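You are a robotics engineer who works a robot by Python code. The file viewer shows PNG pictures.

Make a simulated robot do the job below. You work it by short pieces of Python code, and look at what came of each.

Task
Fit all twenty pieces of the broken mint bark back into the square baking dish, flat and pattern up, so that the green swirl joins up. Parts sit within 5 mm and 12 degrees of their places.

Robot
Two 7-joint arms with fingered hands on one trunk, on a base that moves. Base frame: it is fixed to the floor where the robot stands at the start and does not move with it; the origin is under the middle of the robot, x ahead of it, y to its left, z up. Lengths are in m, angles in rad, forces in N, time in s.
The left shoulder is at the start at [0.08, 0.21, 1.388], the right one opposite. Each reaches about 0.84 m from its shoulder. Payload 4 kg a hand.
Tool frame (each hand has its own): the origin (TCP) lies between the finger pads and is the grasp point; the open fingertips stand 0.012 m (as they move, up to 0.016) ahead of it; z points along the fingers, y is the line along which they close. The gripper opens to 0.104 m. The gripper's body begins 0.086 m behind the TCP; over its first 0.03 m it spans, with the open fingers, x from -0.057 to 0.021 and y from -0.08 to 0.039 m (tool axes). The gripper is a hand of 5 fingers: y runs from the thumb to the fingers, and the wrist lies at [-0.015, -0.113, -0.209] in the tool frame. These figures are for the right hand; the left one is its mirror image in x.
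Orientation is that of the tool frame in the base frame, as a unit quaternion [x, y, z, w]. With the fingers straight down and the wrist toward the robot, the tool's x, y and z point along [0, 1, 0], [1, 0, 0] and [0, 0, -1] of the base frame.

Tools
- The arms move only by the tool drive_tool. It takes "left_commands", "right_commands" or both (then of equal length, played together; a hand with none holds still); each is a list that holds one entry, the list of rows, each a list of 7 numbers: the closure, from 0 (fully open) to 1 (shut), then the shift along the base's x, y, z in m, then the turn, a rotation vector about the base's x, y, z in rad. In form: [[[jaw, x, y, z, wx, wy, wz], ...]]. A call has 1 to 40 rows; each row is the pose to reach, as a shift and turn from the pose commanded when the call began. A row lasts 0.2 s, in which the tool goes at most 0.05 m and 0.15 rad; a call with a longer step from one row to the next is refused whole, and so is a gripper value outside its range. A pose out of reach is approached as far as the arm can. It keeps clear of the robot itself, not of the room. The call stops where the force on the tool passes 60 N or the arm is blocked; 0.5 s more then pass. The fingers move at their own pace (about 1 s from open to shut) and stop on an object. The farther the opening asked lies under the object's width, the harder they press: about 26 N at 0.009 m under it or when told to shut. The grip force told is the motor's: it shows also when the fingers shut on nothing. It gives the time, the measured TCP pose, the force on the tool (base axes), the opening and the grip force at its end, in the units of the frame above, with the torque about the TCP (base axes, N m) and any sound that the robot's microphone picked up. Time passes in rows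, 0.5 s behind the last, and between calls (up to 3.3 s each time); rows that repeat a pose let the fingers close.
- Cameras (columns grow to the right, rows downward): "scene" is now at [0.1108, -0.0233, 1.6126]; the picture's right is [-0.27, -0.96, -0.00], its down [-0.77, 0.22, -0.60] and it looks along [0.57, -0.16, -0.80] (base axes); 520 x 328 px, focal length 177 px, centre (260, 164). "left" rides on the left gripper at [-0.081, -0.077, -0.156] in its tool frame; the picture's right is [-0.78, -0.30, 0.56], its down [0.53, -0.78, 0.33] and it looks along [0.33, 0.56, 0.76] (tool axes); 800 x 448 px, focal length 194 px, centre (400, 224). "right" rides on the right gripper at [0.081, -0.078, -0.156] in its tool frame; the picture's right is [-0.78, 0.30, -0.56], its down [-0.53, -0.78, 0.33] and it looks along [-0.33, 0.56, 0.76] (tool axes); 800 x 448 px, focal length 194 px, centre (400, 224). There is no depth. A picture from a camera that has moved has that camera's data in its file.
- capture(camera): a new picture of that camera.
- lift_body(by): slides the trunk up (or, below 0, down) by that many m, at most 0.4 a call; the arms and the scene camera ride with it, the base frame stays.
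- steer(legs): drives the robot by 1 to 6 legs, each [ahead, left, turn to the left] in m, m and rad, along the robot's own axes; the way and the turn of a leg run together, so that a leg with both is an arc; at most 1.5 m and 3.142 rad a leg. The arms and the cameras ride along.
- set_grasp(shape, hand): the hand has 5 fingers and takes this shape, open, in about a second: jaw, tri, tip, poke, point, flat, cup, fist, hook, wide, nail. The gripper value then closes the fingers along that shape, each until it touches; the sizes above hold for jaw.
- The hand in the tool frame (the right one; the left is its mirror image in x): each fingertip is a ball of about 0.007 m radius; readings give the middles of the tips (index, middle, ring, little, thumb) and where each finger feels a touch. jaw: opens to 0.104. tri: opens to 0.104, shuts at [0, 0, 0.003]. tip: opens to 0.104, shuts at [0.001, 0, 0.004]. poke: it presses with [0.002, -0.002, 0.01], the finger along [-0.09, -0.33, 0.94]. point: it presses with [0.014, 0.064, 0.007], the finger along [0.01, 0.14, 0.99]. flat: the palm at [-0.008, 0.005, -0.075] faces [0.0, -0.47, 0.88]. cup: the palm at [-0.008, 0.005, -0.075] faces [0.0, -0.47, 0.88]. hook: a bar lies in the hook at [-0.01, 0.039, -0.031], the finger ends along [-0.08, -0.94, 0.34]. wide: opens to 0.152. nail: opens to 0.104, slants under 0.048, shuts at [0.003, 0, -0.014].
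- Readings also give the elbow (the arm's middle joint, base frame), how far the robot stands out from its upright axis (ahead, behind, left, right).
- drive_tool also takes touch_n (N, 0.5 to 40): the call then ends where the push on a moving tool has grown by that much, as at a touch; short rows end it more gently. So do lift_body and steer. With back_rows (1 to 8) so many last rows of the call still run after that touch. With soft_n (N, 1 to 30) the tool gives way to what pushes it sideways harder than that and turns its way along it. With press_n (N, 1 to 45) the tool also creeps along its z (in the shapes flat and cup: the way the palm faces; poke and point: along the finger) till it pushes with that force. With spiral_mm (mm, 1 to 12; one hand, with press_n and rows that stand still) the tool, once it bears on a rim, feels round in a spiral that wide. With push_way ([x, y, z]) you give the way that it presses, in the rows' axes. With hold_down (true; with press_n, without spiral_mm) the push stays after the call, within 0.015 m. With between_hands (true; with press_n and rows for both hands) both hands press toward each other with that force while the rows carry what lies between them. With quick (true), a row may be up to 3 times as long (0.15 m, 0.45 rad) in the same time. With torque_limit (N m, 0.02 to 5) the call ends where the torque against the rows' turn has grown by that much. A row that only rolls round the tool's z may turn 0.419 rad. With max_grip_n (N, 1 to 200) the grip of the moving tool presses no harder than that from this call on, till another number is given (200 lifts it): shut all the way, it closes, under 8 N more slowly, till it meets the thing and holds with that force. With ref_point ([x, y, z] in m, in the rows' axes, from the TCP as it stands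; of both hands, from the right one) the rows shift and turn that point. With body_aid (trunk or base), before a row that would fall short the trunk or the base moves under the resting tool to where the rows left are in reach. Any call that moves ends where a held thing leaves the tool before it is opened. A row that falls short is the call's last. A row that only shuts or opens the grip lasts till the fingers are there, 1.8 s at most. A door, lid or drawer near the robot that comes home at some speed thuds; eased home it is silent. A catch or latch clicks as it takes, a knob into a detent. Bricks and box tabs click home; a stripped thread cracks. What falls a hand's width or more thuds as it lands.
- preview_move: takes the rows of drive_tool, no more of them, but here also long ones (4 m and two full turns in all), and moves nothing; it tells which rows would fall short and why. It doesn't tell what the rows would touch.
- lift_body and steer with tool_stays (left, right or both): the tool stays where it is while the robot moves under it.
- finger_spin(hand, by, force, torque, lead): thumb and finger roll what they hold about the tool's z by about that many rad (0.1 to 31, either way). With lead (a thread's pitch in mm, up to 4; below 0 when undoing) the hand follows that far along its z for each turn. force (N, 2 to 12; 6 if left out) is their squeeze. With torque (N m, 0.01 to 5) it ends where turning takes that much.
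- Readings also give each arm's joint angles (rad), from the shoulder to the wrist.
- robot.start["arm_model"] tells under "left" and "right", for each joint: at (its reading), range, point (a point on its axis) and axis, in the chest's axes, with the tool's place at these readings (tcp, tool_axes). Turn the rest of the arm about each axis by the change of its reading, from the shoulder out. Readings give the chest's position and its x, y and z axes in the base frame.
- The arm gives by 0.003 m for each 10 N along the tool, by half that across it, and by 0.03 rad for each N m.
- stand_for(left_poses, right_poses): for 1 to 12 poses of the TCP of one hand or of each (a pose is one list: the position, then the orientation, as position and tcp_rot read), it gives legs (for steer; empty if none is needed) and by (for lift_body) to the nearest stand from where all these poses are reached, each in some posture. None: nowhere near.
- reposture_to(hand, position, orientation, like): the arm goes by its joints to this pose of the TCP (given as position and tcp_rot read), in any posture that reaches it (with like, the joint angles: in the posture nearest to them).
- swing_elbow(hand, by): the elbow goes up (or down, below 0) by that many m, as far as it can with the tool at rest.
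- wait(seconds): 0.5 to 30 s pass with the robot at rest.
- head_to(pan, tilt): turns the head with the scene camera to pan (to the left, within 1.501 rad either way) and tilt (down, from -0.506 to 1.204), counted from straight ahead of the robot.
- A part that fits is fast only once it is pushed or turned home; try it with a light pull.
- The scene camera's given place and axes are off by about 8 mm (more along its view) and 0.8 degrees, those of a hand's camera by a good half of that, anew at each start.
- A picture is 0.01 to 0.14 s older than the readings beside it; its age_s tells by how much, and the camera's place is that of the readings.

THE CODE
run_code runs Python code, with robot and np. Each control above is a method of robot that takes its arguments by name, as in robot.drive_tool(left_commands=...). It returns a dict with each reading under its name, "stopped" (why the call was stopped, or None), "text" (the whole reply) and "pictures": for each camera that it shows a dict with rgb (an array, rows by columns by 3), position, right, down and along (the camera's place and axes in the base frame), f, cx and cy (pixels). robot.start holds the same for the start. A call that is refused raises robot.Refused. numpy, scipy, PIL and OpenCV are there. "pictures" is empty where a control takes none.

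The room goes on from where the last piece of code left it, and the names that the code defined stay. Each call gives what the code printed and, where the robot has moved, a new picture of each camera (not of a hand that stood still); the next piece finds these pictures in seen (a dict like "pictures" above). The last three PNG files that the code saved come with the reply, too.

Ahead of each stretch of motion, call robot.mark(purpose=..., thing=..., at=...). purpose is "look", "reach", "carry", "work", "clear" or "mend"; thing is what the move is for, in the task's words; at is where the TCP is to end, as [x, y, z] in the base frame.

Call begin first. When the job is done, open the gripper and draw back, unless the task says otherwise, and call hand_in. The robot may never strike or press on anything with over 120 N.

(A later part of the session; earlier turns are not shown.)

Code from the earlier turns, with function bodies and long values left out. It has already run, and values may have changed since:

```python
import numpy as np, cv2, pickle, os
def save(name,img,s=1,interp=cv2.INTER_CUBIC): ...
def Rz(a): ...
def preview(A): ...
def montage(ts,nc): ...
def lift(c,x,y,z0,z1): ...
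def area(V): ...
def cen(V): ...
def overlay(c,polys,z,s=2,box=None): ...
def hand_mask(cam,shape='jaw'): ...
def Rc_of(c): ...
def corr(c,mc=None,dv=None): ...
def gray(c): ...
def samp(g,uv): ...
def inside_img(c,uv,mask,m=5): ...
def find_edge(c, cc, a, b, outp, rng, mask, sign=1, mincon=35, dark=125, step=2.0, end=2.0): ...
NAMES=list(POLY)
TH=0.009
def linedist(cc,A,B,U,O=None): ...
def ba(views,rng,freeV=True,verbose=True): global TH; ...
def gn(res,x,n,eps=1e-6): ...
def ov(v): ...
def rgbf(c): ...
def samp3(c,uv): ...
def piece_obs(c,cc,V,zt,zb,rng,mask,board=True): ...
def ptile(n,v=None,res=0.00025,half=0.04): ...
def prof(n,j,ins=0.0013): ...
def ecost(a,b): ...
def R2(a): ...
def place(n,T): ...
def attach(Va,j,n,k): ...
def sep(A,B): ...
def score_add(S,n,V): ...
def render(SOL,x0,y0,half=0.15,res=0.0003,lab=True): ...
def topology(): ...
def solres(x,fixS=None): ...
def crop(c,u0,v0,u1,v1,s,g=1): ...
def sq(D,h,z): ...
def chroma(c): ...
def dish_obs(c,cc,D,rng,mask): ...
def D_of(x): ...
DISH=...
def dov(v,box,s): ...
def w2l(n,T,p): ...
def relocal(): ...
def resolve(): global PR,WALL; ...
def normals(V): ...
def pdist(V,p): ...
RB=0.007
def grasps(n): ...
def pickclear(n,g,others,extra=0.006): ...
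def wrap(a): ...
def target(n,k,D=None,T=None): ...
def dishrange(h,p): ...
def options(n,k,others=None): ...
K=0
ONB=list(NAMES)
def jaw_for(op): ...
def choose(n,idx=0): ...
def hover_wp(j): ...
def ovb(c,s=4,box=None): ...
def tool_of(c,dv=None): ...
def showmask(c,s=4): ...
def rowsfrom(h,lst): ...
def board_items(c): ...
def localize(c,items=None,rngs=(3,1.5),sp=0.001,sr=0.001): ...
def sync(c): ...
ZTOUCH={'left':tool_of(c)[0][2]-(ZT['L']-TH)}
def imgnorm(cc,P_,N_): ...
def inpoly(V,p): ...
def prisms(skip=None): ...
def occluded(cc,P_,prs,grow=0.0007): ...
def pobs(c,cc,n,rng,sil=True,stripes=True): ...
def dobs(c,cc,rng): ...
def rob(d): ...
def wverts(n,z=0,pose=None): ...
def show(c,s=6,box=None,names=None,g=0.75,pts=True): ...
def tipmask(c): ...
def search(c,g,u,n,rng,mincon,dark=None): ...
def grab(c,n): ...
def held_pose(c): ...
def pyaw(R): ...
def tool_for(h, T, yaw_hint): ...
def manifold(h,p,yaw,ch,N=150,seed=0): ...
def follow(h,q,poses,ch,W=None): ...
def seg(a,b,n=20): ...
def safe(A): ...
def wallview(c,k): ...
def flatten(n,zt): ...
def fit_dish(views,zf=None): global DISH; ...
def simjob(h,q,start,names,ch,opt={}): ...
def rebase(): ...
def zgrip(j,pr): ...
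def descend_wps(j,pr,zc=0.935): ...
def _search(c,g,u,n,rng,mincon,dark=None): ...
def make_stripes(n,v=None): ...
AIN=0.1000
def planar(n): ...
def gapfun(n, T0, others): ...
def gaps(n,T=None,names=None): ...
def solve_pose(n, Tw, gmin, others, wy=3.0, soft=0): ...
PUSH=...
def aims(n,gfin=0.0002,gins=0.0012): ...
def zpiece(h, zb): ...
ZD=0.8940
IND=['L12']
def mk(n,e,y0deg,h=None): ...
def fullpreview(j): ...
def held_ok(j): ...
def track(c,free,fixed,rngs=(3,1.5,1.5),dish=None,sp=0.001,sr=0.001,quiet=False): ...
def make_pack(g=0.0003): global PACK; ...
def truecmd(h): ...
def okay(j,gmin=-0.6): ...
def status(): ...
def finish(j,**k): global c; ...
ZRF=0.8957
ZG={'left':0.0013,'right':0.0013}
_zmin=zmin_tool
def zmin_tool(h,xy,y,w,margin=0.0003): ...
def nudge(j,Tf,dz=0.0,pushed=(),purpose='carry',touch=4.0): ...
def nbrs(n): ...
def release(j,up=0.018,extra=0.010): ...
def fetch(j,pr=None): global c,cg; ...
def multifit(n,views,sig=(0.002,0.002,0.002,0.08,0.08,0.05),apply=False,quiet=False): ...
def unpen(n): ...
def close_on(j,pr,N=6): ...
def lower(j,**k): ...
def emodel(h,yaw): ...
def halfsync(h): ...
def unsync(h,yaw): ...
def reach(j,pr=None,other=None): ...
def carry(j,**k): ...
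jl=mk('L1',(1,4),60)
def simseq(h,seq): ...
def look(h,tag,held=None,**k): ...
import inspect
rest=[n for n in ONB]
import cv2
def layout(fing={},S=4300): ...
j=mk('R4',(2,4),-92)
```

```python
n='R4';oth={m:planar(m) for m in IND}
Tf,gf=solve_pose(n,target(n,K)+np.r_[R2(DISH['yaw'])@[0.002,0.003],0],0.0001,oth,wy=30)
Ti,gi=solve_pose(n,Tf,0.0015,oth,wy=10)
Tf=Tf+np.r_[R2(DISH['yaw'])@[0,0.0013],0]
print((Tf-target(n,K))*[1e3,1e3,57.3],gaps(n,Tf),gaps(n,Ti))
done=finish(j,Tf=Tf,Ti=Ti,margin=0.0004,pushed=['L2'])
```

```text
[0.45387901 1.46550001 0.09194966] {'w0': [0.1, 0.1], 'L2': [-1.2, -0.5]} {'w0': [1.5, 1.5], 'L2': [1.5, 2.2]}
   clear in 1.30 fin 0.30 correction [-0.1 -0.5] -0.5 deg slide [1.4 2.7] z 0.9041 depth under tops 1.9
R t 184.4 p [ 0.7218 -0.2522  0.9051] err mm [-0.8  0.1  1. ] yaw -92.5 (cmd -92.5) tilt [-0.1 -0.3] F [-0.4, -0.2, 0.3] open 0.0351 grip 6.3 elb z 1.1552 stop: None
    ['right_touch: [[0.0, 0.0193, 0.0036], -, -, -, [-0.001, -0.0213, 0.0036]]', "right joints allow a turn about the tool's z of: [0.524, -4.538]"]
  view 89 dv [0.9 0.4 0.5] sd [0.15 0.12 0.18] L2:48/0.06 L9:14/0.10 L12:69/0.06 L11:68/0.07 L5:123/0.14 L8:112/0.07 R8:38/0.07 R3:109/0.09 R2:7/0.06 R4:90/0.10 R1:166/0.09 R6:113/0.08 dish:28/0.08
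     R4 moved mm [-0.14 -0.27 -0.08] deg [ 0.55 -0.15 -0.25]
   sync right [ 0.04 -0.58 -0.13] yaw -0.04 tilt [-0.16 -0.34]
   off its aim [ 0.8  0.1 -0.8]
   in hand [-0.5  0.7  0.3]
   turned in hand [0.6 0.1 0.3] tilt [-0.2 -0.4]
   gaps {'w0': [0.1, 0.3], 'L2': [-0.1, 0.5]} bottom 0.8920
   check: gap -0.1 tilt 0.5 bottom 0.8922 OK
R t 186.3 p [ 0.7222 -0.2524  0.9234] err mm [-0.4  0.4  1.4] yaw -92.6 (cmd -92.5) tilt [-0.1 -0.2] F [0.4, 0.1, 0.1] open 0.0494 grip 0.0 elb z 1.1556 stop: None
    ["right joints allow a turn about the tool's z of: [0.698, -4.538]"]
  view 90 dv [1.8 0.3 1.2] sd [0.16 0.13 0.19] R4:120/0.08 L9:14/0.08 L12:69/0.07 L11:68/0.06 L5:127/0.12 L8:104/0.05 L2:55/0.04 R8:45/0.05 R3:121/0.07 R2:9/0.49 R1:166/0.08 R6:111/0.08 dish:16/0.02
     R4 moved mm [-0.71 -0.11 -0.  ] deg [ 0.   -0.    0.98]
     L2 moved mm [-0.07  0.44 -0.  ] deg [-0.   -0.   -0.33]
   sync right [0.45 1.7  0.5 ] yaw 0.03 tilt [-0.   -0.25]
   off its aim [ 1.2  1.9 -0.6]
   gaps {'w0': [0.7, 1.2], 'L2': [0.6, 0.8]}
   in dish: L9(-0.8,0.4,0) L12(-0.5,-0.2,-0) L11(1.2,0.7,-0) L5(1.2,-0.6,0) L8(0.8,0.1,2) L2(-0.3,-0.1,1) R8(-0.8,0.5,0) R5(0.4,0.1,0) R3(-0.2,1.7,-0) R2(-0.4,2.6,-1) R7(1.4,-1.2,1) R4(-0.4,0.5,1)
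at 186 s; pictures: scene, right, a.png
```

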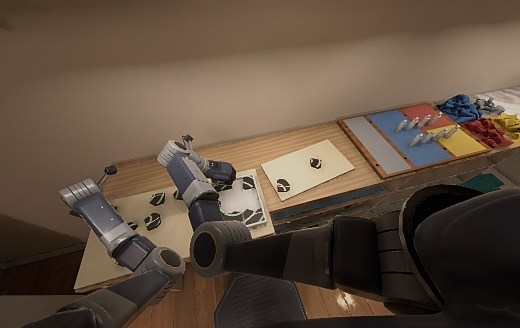

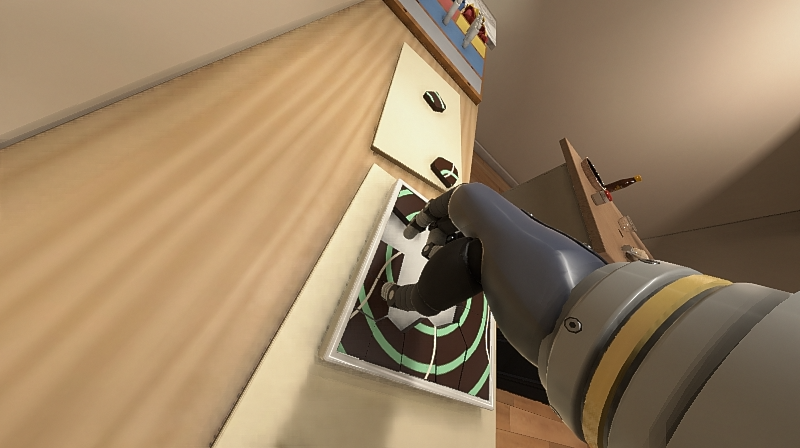

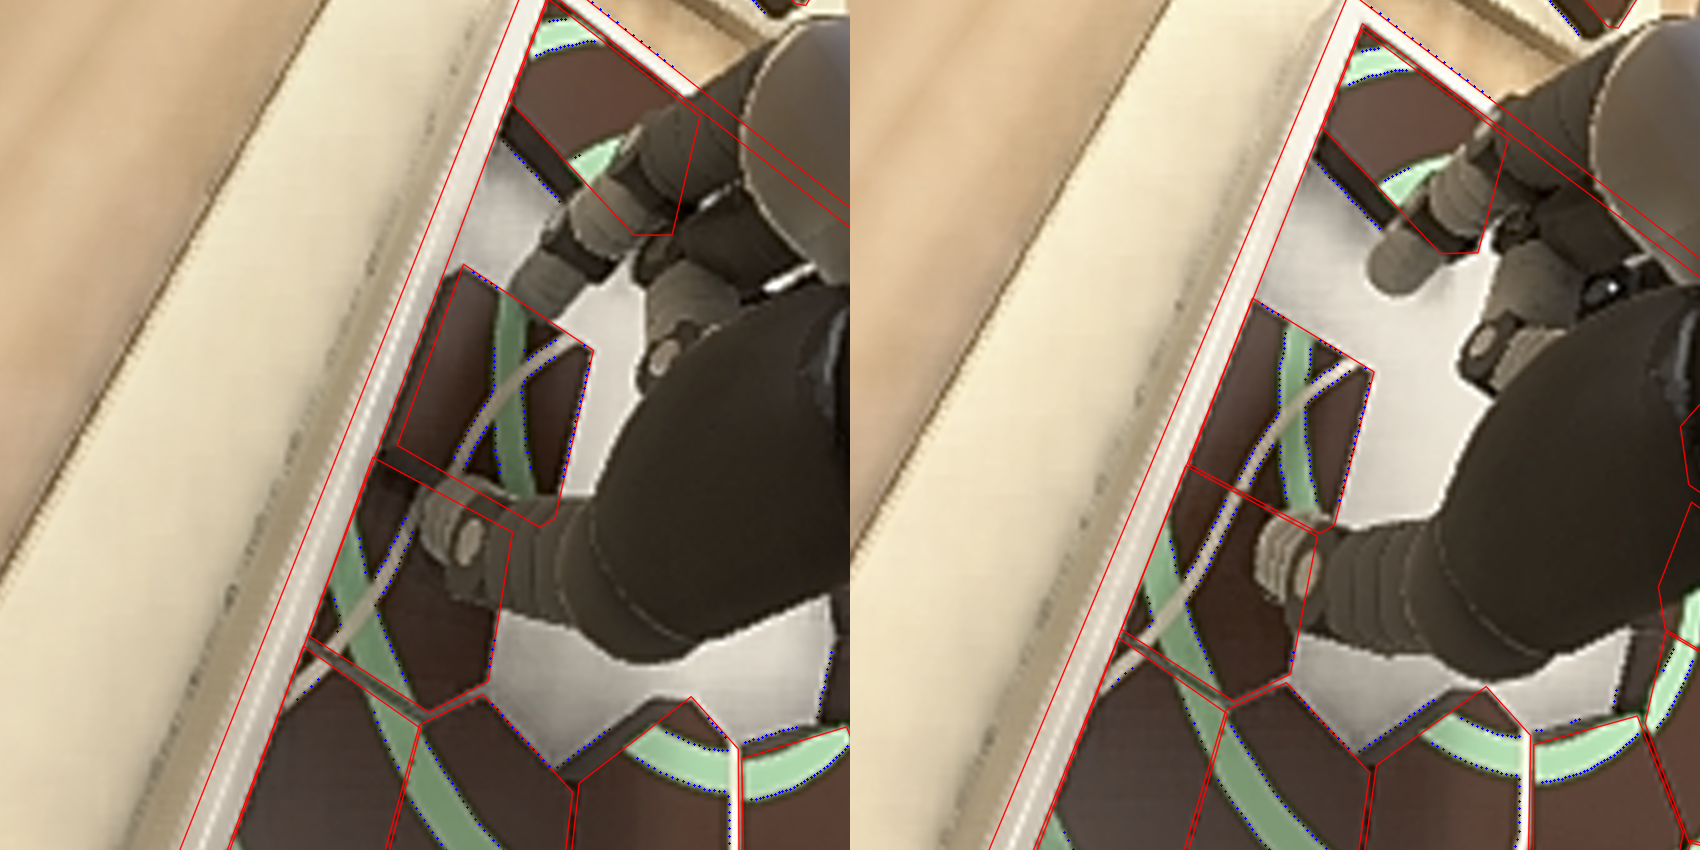

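```python
print(aims('L1',0.0001,0.0025)[2:])
jr=mk('R6',(1,4),-36);assert fullpreview(jr);reach(jr)
j=jl;h='left';assert fullpreview(j)
cg=close_on(j,0.0035);im0=show(cg,5);c=cg
if held_ok(j): c=carry(j);held_ok(j)
save('a.png',np.hstack([im0,show(c,5)]))
```

```text
(np.float64(1.2610943688549716), np.float64(0.09999999975796849))
R6 (1, 4) wedge 10 w 44 yaw -36>74 clear 134 | every row is in reach | limit j6 0.30 end [-0.8  0.4  0.9  1.5  0.3 -1.6 -1.3]
R t 190.4 p [ 0.7264 -0.6583  0.8864] err mm [-1.2  0.2  0.7] yaw -36.3 (cmd -36.1) tilt [ 0.2 -0.1] F [0.4, -0.3, 0.2] open 0.055 grip 0.1 elb z 1.0463 stop: None
    ["right joints allow a turn about the tool's z of: [2.443, -2.618]"]
L1 (1, 4) wedge 15 w 44 yaw 60>-100 clear 70 | every row is in reach | limit j6 0.34 end [-0.4  0.7  0.2  1.   0.5 -1.6 -1.5]
   sync left [ 0.31  1.46 -1.09] yaw -0.34 tilt [-0.1  -0.07]
   off grasp mm [-0.3 -1.5  2. ]
L t 192.6 p [0.7429 0.2004 0.8882] err mm [-0.7  0.8  1.1] yaw 60.1 (cmd 59.9) tilt [-0.2 -0.2] F [0.9, 0.6, 2.1] open 0.0374 grip 5.9 elb z 1.0408 stop: None
    ['left_touch: [[0.0005, 0.021, 0.0036], -, -, -, [0.002, -0.0217, 0.0039]]', "left joints allow a turn about the tool's z of: [2.269, -1.571]"]
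   tips [0.0, 0.0259, 0.0042] [0.0, -0.0277, 0.0032]
  view 92 dv [-1.1 -2.7 -0.4] sd [0.27 0.2  0.27] L1:109/0.07 L6:55/0.06
     L1 moved mm [-0.39 -0.44 -0.  ] deg [-0.   -0.   -0.74]
   sync left [-0.14 -0.29  0.03] yaw 0.03 tilt [-0.09 -0.23]
   in hand [1.  0.7 1.3]
   protrusion 3.5
   hold: opening-width -6.5 OK
L t 198.6 p [ 0.7166 -0.2968  0.9137] err mm [-1.5  0.2  1.6] yaw -99.3 (cmd -99.3) tilt [-0.1  0. ] F [-0.5, 0.8, -1.3] open 0.0367 grip 6.4 elb z 1.0625 stop: None
    ['left_touch: [[0.0007, 0.021, 0.0039], -, -, -, [0.001, -0.0231, 0.0056]]', "left joints allow a turn about the tool's z of: [1.047, -3.665]"]
   elbow [0.462, -0.1137, 1.0625] [-0.396, 0.675, 0.166, 1.042, 0.539, -1.628, -1.419]
  view 93 dv [ 0.3 -0.6 -0.5] sd [0.13 0.07 0.06] L9:20/0.16 L12:60/0.19 L11:70/0.12 L5:123/0.27 L8:99/0.21 L2:74/0.04 R8:81/0.06 R5:100/0.10 R3:150/0.13 R2:155/0.06 R7:116/0.08 R4:107/0.08 L1:86/0.09 R1:196/0.15 R6:107/0.11 dish:172/0.10
     L1 moved mm [-0.05  0.44  0.17] deg [-0.48  2.   -0.17]
   sync left [-0.23  0.3   0.27] yaw -0.08 tilt [-0.05 -0.03]
   off its aim [1.1 0.2 0.1]
   in hand [0.9 0.3 1.3]
   turned in hand [-0.8 -1.9  0.2] tilt [2.  0.8]
   hold: opening-width -7.2 OK
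at 199 s; pictures: scene, right, left, a.png
```

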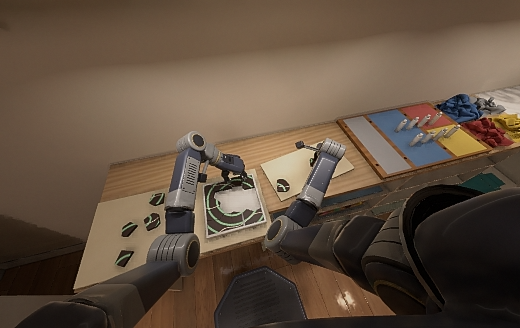

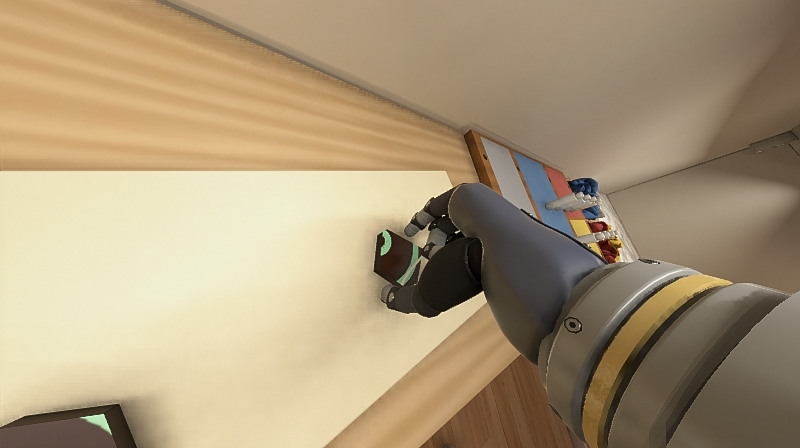

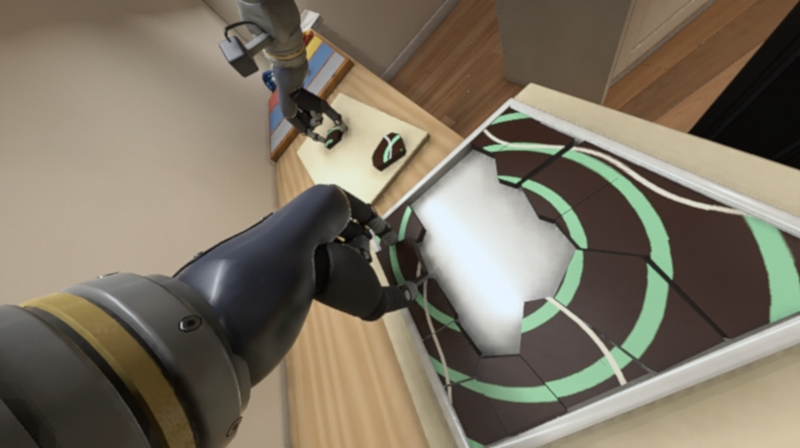

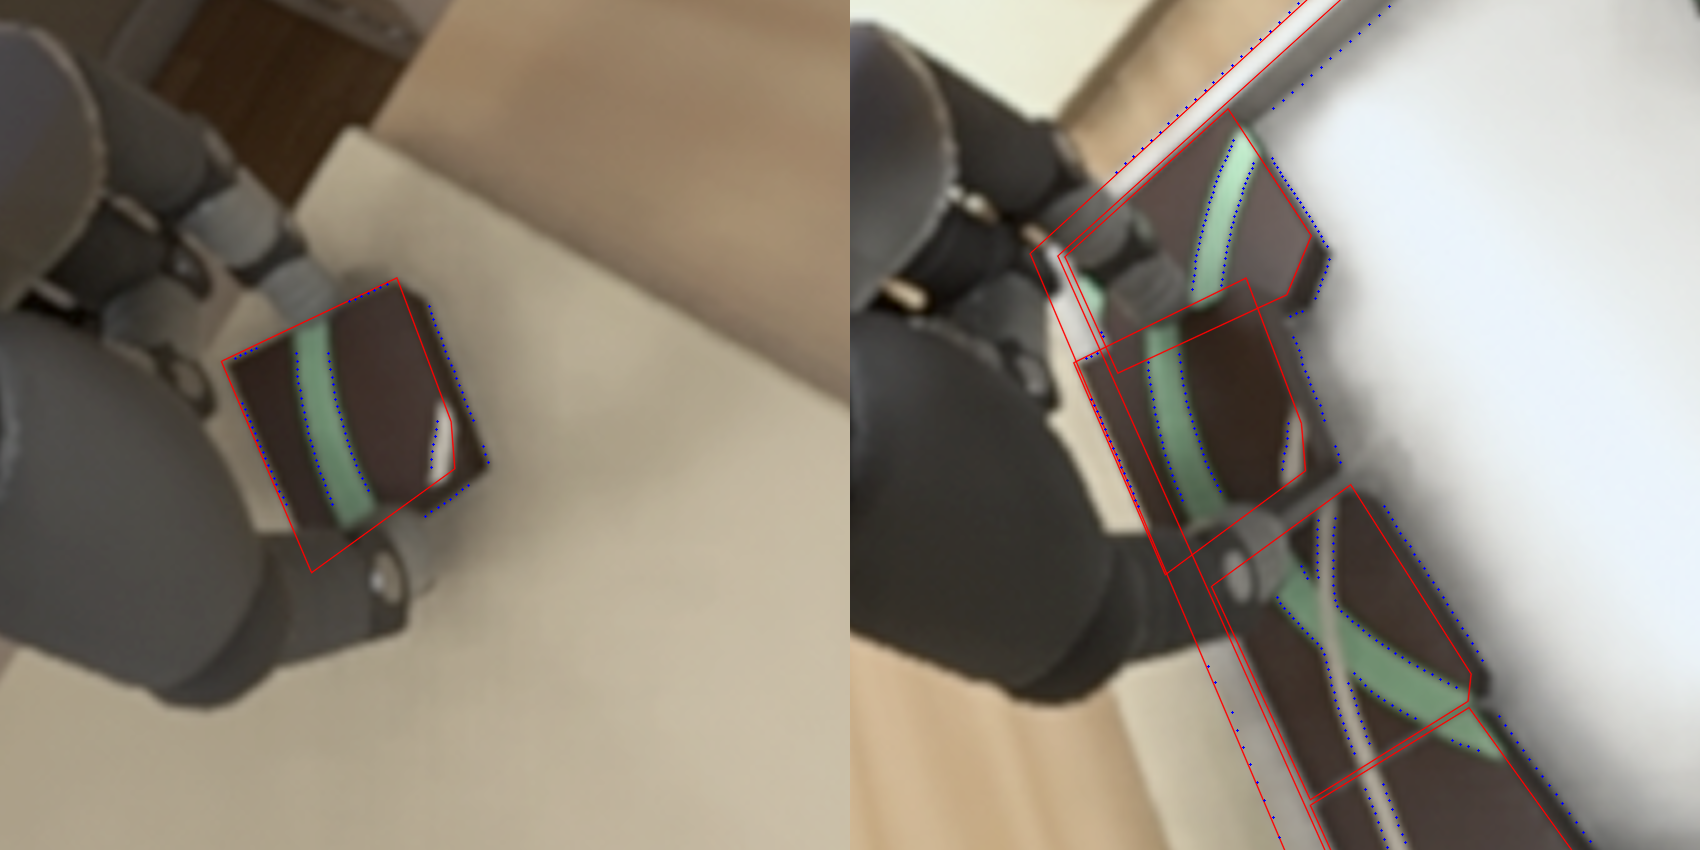

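```python
print(gaps('L1'),aims('L1',0.0,0.0014)[2:])
done=finish(j,gfin=0.0,gins=0.0014,margin=0.0004,pushed=['R8','R4'])
```

```text
{'w0': [1.5, 1.7], 'R8': [1.8, 2.1], 'R4': [0.5, 1.0]} (np.float64(1.3056704560623704), np.float64(-8.445755824449109e-10))
   clear in 1.31 fin -0.00 correction [ 0.2 -0.6] 0.4 deg slide [ 1.4 -1.7] z 0.9049 depth under tops 2.8
L t 200.1 p [ 0.7171 -0.2998  0.9058] err mm [-2.3 -0.7  0.9] yaw -98.8 (cmd -99.2) tilt [-0.1  0. ] F [0.7, 0.5, -0.2] open 0.0379 grip 6.6 elb z 1.0636 stop: None
    ['left_touch: [[-0.0004, 0.0213, 0.0038], -, -, -, [-0.001, -0.023, 0.0044]]', "left joints allow a turn about the tool's z of: [0.873, -3.491]"]
  view 94 dv [ 0.6 -0.  -0.2] sd [0.13 0.08 0.06] R8:84/0.05 R4:107/0.07 L9:16/0.14 L12:30/0.15 L11:71/0.14 L5:125/0.29 L8:99/0.22 L2:74/0.04 R5:100/0.11 R3:153/0.14 R2:155/0.06 R7:116/0.07 L1:88/0.13 R1:196/0.18 R6:107/0.07 dish:177/0.11
     R8 moved mm [-0.11 -0.69  0.  ] deg [-0.    0.    0.26]
     L1 moved mm [-0.49  0.15  0.26] deg [0.2  3.15 0.97]
   sync left [-0.05 -0.54  0.27] yaw 0.40 tilt [-0.13  0.06]
   off its aim [ 0.5 -0.5 -0. ]
   in hand [0.4 0.2 1.3]
   turned in hand [-0.3 -3.2 -1. ] tilt [3.3 0. ]
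   gaps {'w0': [-0.1, 1.1], 'R8': [0.0, 0.7], 'R4': [3.2, 3.6]} bottom 0.8914
   check: gap -0.1 tilt 3.3 bottom 0.8927 OK
L t 202.0 p [ 0.7176 -0.2984  0.9225] err mm [-1.7  1.3 -0.7] yaw -99.2 (cmd -98.8) tilt [0.  0.1] F [-0.6, -0.6, 0.0] open 0.0538 grip 0.1 elb z 1.064 stop: None
    ["left joints allow a turn about the tool's z of: [1.047, -3.665]"]
  view 95 dv [ 2.4 -0.8 -0.4] sd [0.14 0.09 0.07] L1:85/0.06 L9:21/0.13 L12:70/0.21 L11:68/0.13 L5:121/0.23 L8:99/0.19 L2:70/0.04 R8:95/0.05 R5:99/0.12 R3:148/0.13 R2:155/0.05 R7:116/0.08 R4:116/0.05 R1:198/0.18 R6:108/0.09 dish:195/0.16
     L1 moved mm [-0.15  0.22  0.  ] deg [ 0.    0.   -0.78]
   sync left [0.05 0.23 0.19] yaw -0.41 tilt [-0.03 -0.  ]
   off its aim [0.9 0.2 0.4]
   gaps {'w0': [0.4, 0.9], 'R8': [0.4, 0.4], 'R4': [3.3, 3.4]}
   in dish: L9(-0.6,0.4,0) L12(-0.5,-0.2,-0) L11(1.3,0.8,-0) L5(1.3,-0.5,0) L8(0.8,0.1,2) L2(-0.2,0.1,1) R8(-1.1,-0.1,0) R5(0.3,-0.0,-0) R3(-0.3,1.6,-0) R2(-0.4,2.4,-1) R7(1.3,-1.2,1) R4(-0.3,0.6,1) L1(-0.3,-1.4,0)
at 202 s; pictures: scene, left, a.png
```

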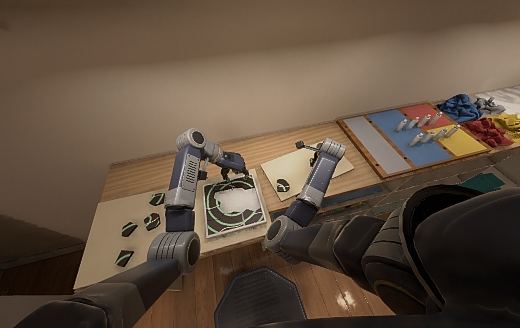

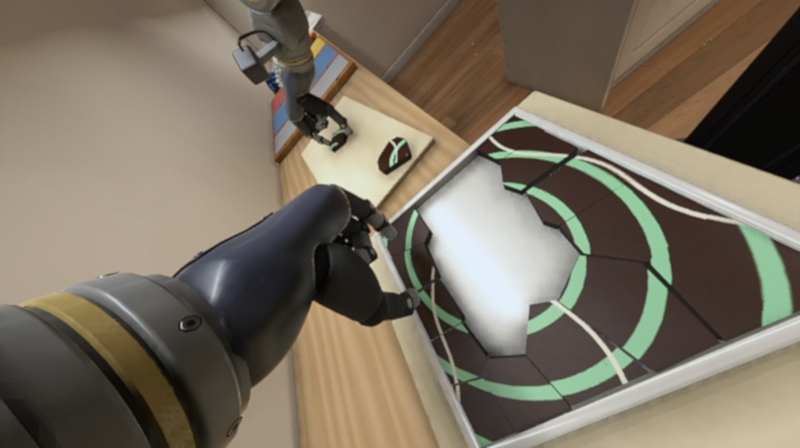

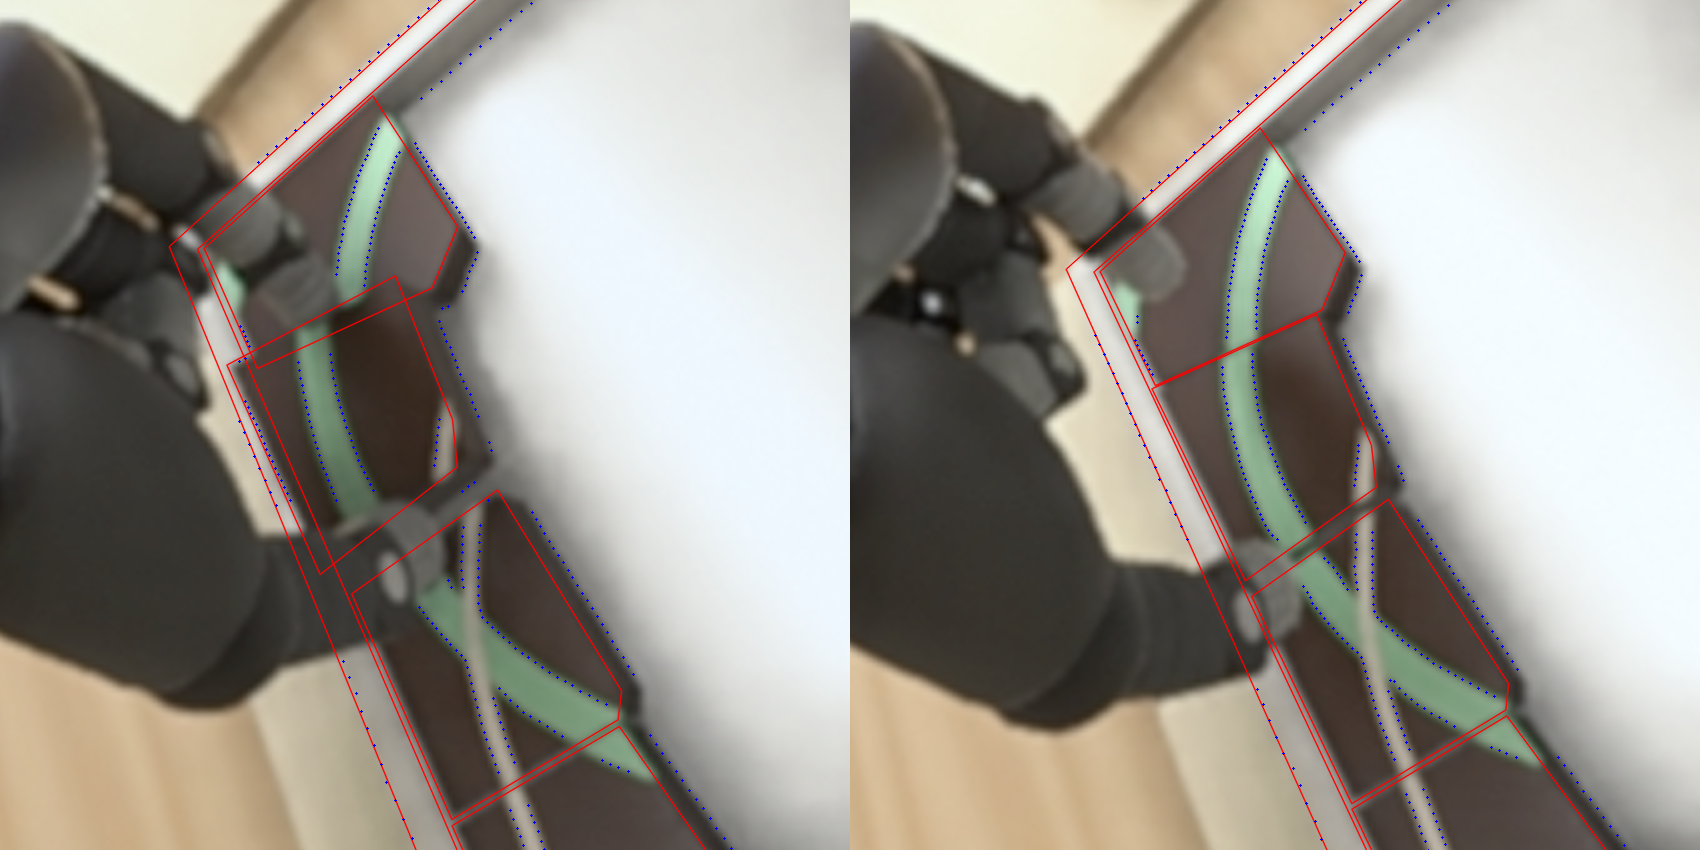

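```python
simseq('left',[('L4',(1,3),-26),('L3',(1,3),0),('L6',(1,4),-26),('L7',(1,5),21),('L10',(0,2),-26)])
j=mk('L4',(1,3),-26);h='left'
ok=fetch(j,0.0037)
```

```text
L4 -26>-2 fail 0 elbow [ 0.13  0.14 -0.29] margins [0.95 2.12 0.81 0.38] [-0.9  0.4  0.1  1.5 -0.5 -1.4  0.8]
   L3 1>3 fail 0 elbow [ 0.11  0.15 -0.29] margins [0.88 2.02 0.7  0.44] [-1.   0.3  0.   1.6 -0.5 -1.6  0.9]
   L6 -26>15 fail 0 elbow [ 0.11  0.16 -0.29] margins [0.91 1.65 0.51 0.25] [-0.9  0.2  0.4  1.7 -0.5 -1.5  0.7]
   L7 21>-9 fail 0 elbow [ 0.1   0.17 -0.3 ] margins [0.85 1.81 0.54 0.56] [-1.   0.2  0.2  1.8 -0.4 -1.4  0.6]
   L10 -26>-5 fail 0 elbow [ 0.1   0.15 -0.29] margins [0.82 1.01 0.41 0.54] [-1.   0.3  0.5  1.7 -0.4 -1.3  0.4]

L4 (1, 3) wedge 0 w 49 yaw -26>-2 clear 46 | every row is in reach | limit j6 0.37 end [-0.9  0.3  0.1  1.5 -0.5 -1.4  0.8]
L t 204.9 p [ 0.7389 -0.0695  0.8872] err mm [0.  0.  0.3] yaw -25.5 (cmd -25.5) tilt [-0.4 -0.1] F [-0.1, 0.2, -0.3] open 0.0605 grip 0.0 elb z 1.0153 stop: None
    ["left joints allow a turn about the tool's z of: [2.618, -3.491]"]
   sync left [-0.44  0.01  0.11] yaw 0.07 tilt [-0.27  0.02]
   off grasp mm [ 0.4 -0.   0.3]
L t 206.4 p [ 0.7388 -0.0696  0.8875] err mm [ 0.3 -0.1  0.4] yaw -25.5 (cmd -25.5) tilt [-0.4 -0.1] F [-0.1, 0.1, 0.4] open 0.0419 grip 6.0 elb z 1.0153 stop: None
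    ['left_mean force: [0.08, 0.1, 0.24]', 'left_touch: [[-0.0008, 0.0232, 0.0044], -, -, -, [0.0003, -0.0247, 0.0017]]', 'right_mean force: [0.12, 0.01, -0.02]', "left joints allow a turn about the tool's z of: [2.618, -3.491]"]
   tips [0.0009, 0.0274, 0.0034] [-0.0005, -0.0304, 0.003]
  view 97 dv [ 0.7 -0.   0.1] sd [0.08 0.06 0.04] L4:172/0.13 L3:118/0.08 L7:85/0.12 L9:20/0.07 L11:67/0.10 L5:121/0.20 L8:98/0.15 L2:72/0.14 R8:29/0.16 R4:117/0.11 L1:84/0.12
     L4 moved mm [-0.63  0.58  0.  ] deg [-0.    0.    0.25]
   sync left [-0.1  -0.19 -0.26] yaw -0.03 tilt [-0.3   0.07]
   in hand [ 0.6 -0.8  0.9]
   protrusion 3.1
   hold: opening-width -6.7 OK
L t 209.3 p [ 0.6567 -0.3394  0.9118] err mm [-0.1 -0.9  0. ] yaw -1.9 (cmd -1.9) tilt [-0.2  0.2] F [0.4, 0.3, -0.8] open 0.0418 grip 6.5 elb z 1.0205 stop: None
    ['left_touch: [[0.0012, 0.0238, 0.004], -, -, -, [-0.0004, -0.0259, 0.0034]]', "left joints allow a turn about the tool's z of: [3.491, -2.269]"]
   elbow [0.3501, -0.113, 1.0205] [-0.937, 0.34, 0.105, 1.517, -0.485, -1.393, 0.766]
  view 98 dv [ 0.3 -0.5  0.8] sd [0.12 0.07 0.06] L12:51/0.04 L5:98/0.12 L8:120/0.08 R8:44/0.08 R5:93/0.08 R3:146/0.06 R2:146/0.06 R7:90/0.09 L4:141/0.12 R1:207/0.11 R6:27/0.04 dish:60/0.61
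     L4 moved mm [-0.19  0.18  0.03] deg [-0.58 -0.59 -0.22]
   sync left [-0.21  0.12  0.  ] yaw 0.08 tilt [-0.3   0.21]
   off its aim [-0.4 -0.1 -0.1]
   in hand [ 0.7 -1.   1.1]
   turned in hand [-0.7 -0.5  0.2] tilt [-0.6  0.3]
   hold: opening-width -6.8 OK
at 209 s; pictures: scene, left, a.png
```

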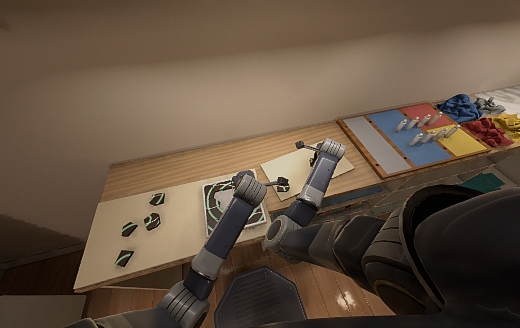

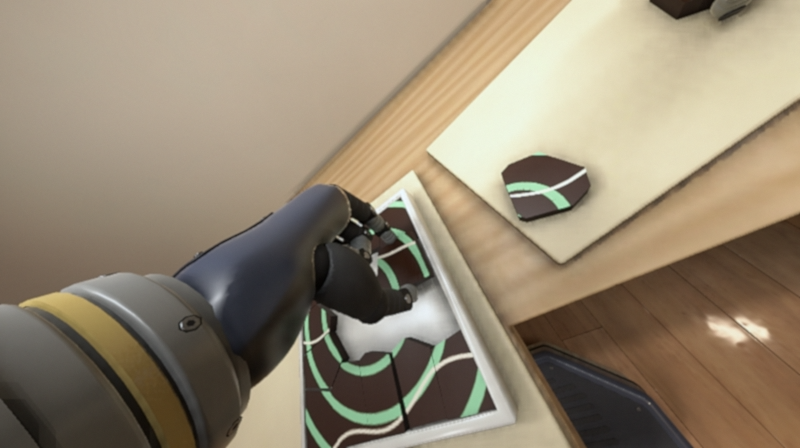

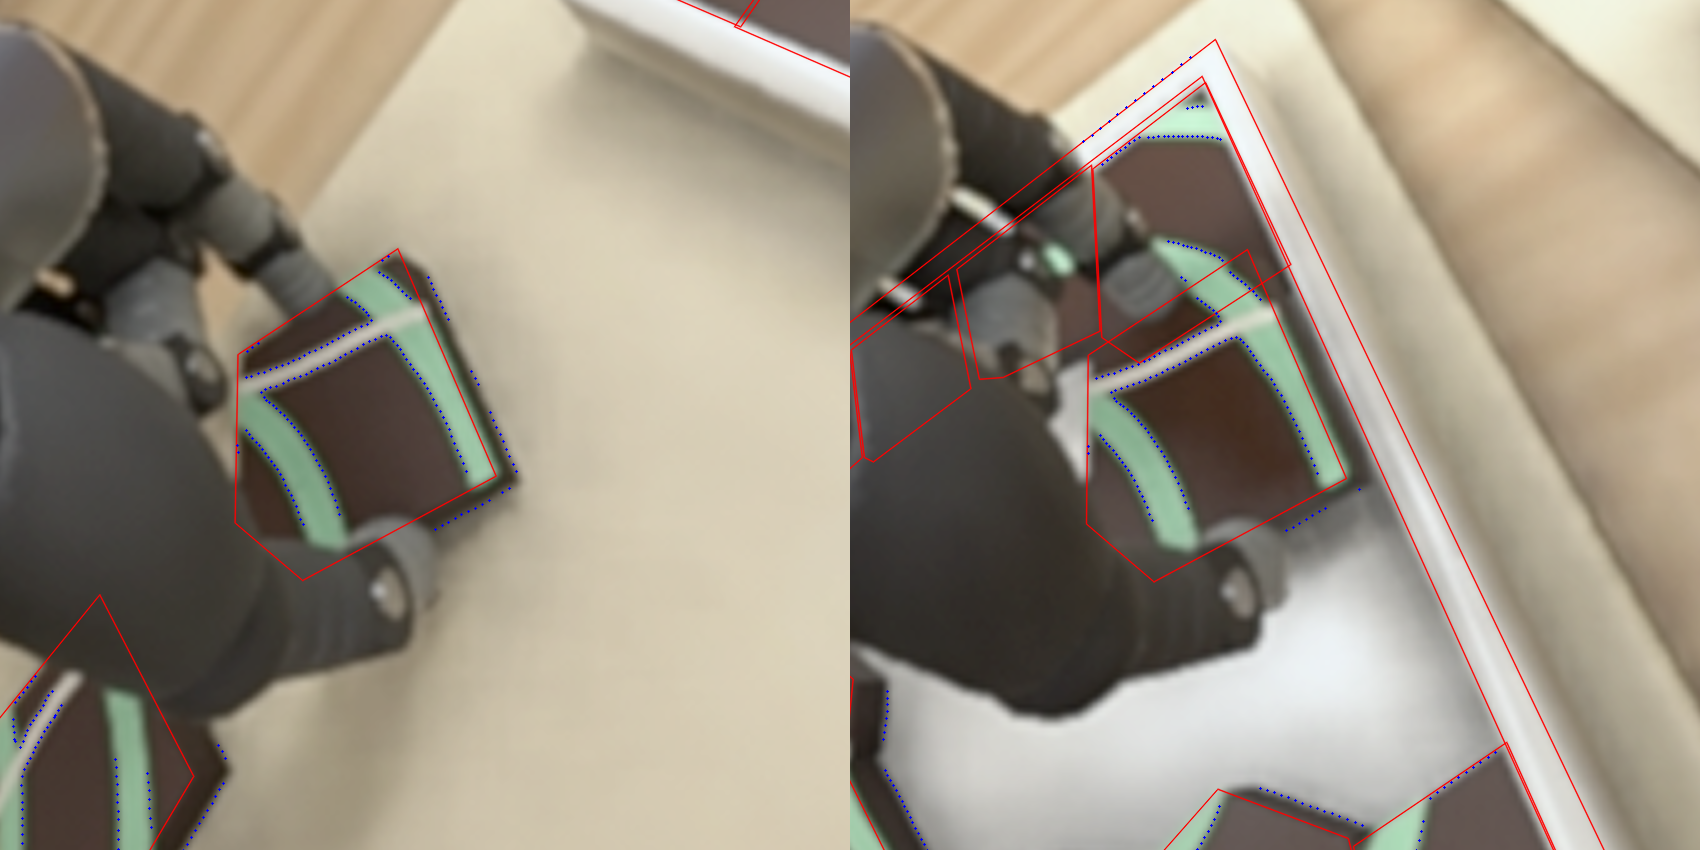

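```python
n='L4';oth={m:planar(m) for m in IND}
Tf=PACK[n]+np.r_[R2(DISH['yaw'])@[0.0006,0.0],0]
Ti,gi=solve_pose(n,Tf,0.0014,oth,wy=10)
print(gaps('R8'),gaps(n,Tf),gaps(n,Ti))
c=lower(j,Tf=Tf,Ti=Ti,margin=0.0004,pushed=['R8','L1']);okay(j);print(gaps('R8'));status()
save('a.png',show(c,5))
```

```text
{'w0': [1.5, 1.7], 'w3': [0.2, 0.6], 'L1': [0.3, 0.4]} {'w3': [0.3, 0.3], 'R8': [-1.7, -1.5]} {'w3': [1.4, 1.6], 'R8': [1.4, 1.4]}
   clear in 1.30 fin 0.30 correction [-0.1  0.1] 0.3 deg slide [ 3.  -1.3] z 0.9049 depth under tops 2.2
L t 211.0 p [ 0.6595 -0.3393  0.9051] err mm [-0.2  0.2  0.2] yaw -1.9 (cmd -1.8) tilt [-0.1  0.2] F [-0.2, 1.4, -0.3] open 0.043 grip 6.4 elb z 1.0185 stop: None
    ['left_touch: [[-0.0012, 0.0229, 0.0041], -, -, -, [0.0005, -0.0255, 0.0046]]', "left joints allow a turn about the tool's z of: [3.142, -2.094]"]
  view 99 dv [ 0.4  0.6 -0.3] sd [0.12 0.07 0.06] R8:25/0.06 L12:37/0.06 L5:110/0.10 L8:120/0.08 R5:95/0.08 R3:106/0.06 R2:133/0.05 R7:91/0.09 L4:142/0.11 R1:207/0.09 R6:15/0.04 dish:39/0.50
     R8 moved mm [ 0.74  0.06 -0.  ] deg [ 0.   -0.    0.11]
     L4 moved mm [-0.66 -0.17  0.27] deg [ 2.55 -1.36 -1.58]
   sync left [-0.07  0.22 -0.07] yaw -0.05 tilt [0.03 0.15]
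   off its aim [-0.   0.4 -0. ]
   in hand [ 0.5 -1.7  0.8]
   turned in hand [-1.3  2.6  1.6] tilt [-1.7 -2.7]
   gaps {'w3': [-0.4, 1.1], 'R8': [-0.8, 0.7]} bottom 0.8907
   check: gap -0.8 tilt 3.2 bottom 0.8927 NOT OK
{'w0': [0.7, 1.0], 'w3': [0.2, 0.8], 'L1': [0.0, 0.2]}
   in dish: L9(-0.6,0.4,0) L12(-0.5,-0.1,-0) L11(1.3,0.8,-0) L5(1.4,-0.5,0) L8(0.7,0.1,2) L2(-0.2,0.1,1) R8(-0.4,-0.0,1) R5(0.4,0.1,-0) R3(-0.4,1.7,-0) R2(-0.4,2.5,-0) R7(1.5,-1.1,1) R4(-0.3,0.6,1) L1(-0.3,-1.4,0)
at 211 s; pictures: scene, left, a.png
```

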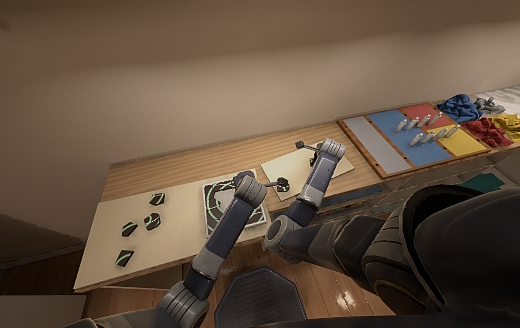

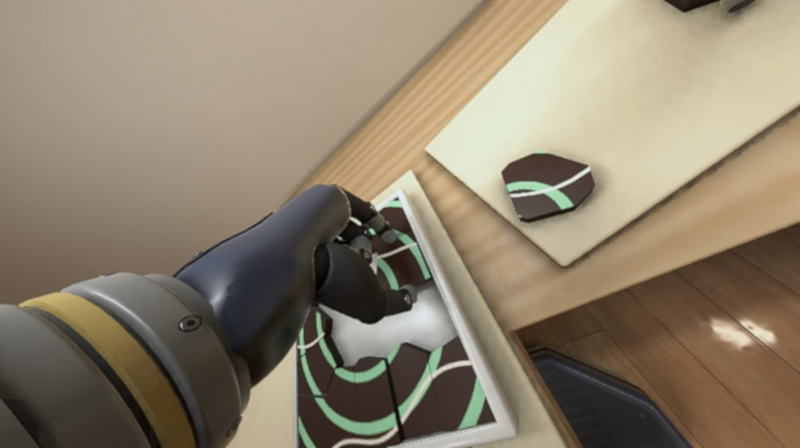

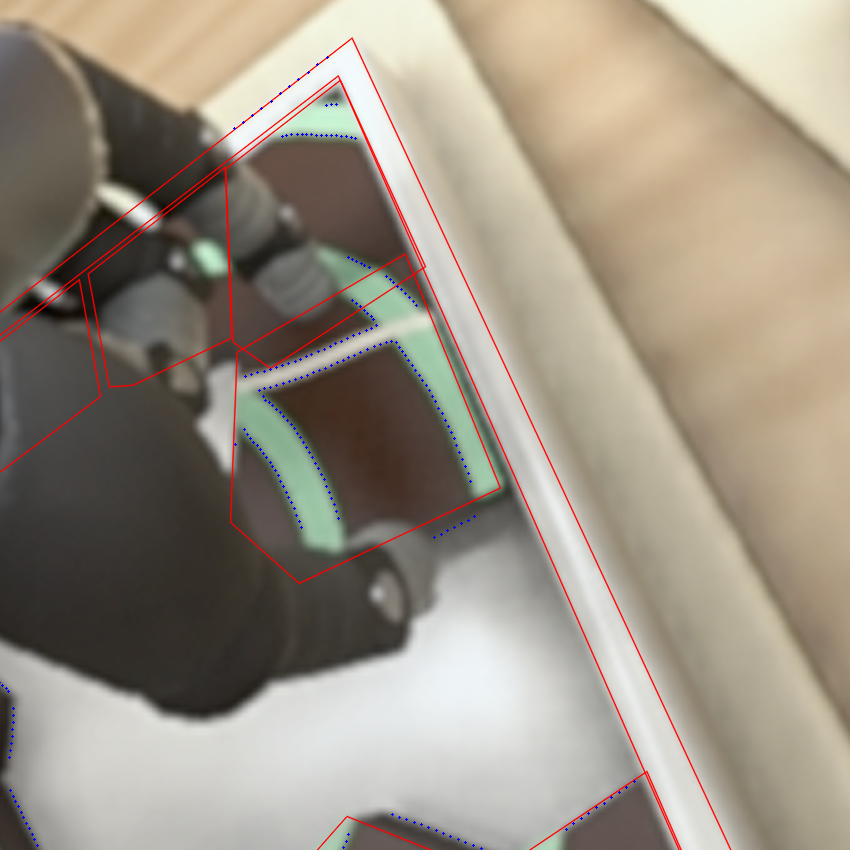

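```python
Vb=wverts('L4',-TH);Vt=wverts('L4',0);W=place('R8',planar('R8'))
for b,t in zip(Vb,Vt):
    print('bottom z %+.1f'%((b[2]-ZD)*1e3),'to R8 %.1f (top %.1f)'%(pdist(W,b[:2])*1e3,pdist(W,t[:2])*1e3),'to wall %.1f'%((AIN+((b[:2]-DISH['c'])@R2(DISH['yaw']))[1])*1e3), ((b[:2]-DISH['c'])*1e3).round(0))
print((planar('L4')-target('L4',K))*[1e3,1e3,57.3],(planar('R8')-target('R8',K))*[1e3,1e3,57.3])
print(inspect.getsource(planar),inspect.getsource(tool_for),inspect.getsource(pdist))
multifit('R8',[93,94,95,98]);multifit('R8',[99])
```

```text
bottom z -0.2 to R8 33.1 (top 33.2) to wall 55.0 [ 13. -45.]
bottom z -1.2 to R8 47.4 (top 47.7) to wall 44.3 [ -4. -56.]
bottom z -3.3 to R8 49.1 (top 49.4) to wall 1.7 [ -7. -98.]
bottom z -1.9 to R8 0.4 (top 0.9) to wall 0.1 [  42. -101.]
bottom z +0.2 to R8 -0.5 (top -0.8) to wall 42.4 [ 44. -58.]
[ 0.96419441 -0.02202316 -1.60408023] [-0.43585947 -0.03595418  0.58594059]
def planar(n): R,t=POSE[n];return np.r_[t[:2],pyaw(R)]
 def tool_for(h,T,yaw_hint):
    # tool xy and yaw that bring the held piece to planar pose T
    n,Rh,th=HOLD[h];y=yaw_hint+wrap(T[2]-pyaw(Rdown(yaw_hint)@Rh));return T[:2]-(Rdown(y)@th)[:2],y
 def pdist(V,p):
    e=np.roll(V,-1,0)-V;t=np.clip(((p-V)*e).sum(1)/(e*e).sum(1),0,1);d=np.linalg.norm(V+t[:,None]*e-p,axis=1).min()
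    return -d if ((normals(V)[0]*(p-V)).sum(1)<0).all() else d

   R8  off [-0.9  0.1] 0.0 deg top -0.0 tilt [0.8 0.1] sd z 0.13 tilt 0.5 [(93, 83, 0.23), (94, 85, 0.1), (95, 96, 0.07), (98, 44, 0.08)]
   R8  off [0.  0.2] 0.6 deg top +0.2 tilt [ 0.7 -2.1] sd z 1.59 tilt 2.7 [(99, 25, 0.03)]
at 211 s; pictures: none, as the robot has not moved
```

```python
n='L4';oth={m:planar(m) for m in IND}
Tf,gf=solve_pose(n,PACK[n]+np.r_[0.001,-0.001,0.005],0.0003,oth,wy=30)
print((Tf-target(n,K))*[1e3,1e3,57.3])
c=nudge(j,Tf,pushed=[]);im1=show(c,5)
Vb=wverts('L4',-TH);W=place('R8',planar('R8'));print([('%.1f'%((b[2]-ZD)*1e3),'%.1f'%(pdist(W,b[:2])*1e3)) for b in Vb[3:]])
if okay(j,gmin=-0.25): c=release(j);status()
save('a.png',np.hstack([im1,show(c,5)]))
```

```text
[0.46742132 0.04737097 0.34289773]
   nudge [-0.5  0.1] 1.9 deg
L t 211.5 p [ 0.6595 -0.3396  0.9055] err mm [ 0.3 -0.4  0.7] yaw -0.2 (cmd 0.1) tilt [-0.2 -0.2] F [-0.7, 0.9, -0.4] open 0.043 grip 6.1 elb z 1.0167 stop: None
    ['left_touch: [[-0.0012, 0.0226, 0.0042], -, -, -, [0.0009, -0.026, 0.0037]]', "left joints allow a turn about the tool's z of: [3.316, -2.094]"]
  view 100 dv [-0.3  0.6 -0.1] sd [0.12 0.07 0.06] L12:44/0.09 L5:97/0.13 L8:120/0.07 R8:27/0.05 R5:93/0.07 R3:136/0.08 R2:146/0.06 R7:94/0.09 L4:142/0.11 R1:207/0.08 R6:19/0.05 dish:39/0.61
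     L4 moved mm [-0.08 -0.05  0.33] deg [ 1.75 -1.62 -0.46]
   sync left [ 0.34 -0.38 -0.37] yaw -0.44 tilt [-0.08 -0.28]
   off its aim [ 0.3 -0.3 -0.4]
   in hand [ 0.5 -1.7  0.8]
   turned in hand [-1.6  1.8  0.5] tilt [-1.8 -1.5]
   gaps {'w3': [-0.3, 0.3], 'R8': [-0.3, 0.5]} bottom 0.8908
[('-1.7', '0.2'), ('-0.5', '-0.3')]
   check: gap -0.3 tilt 2.4 bottom 0.8923 NOT OK
at 212 s; pictures: scene, a.png
```

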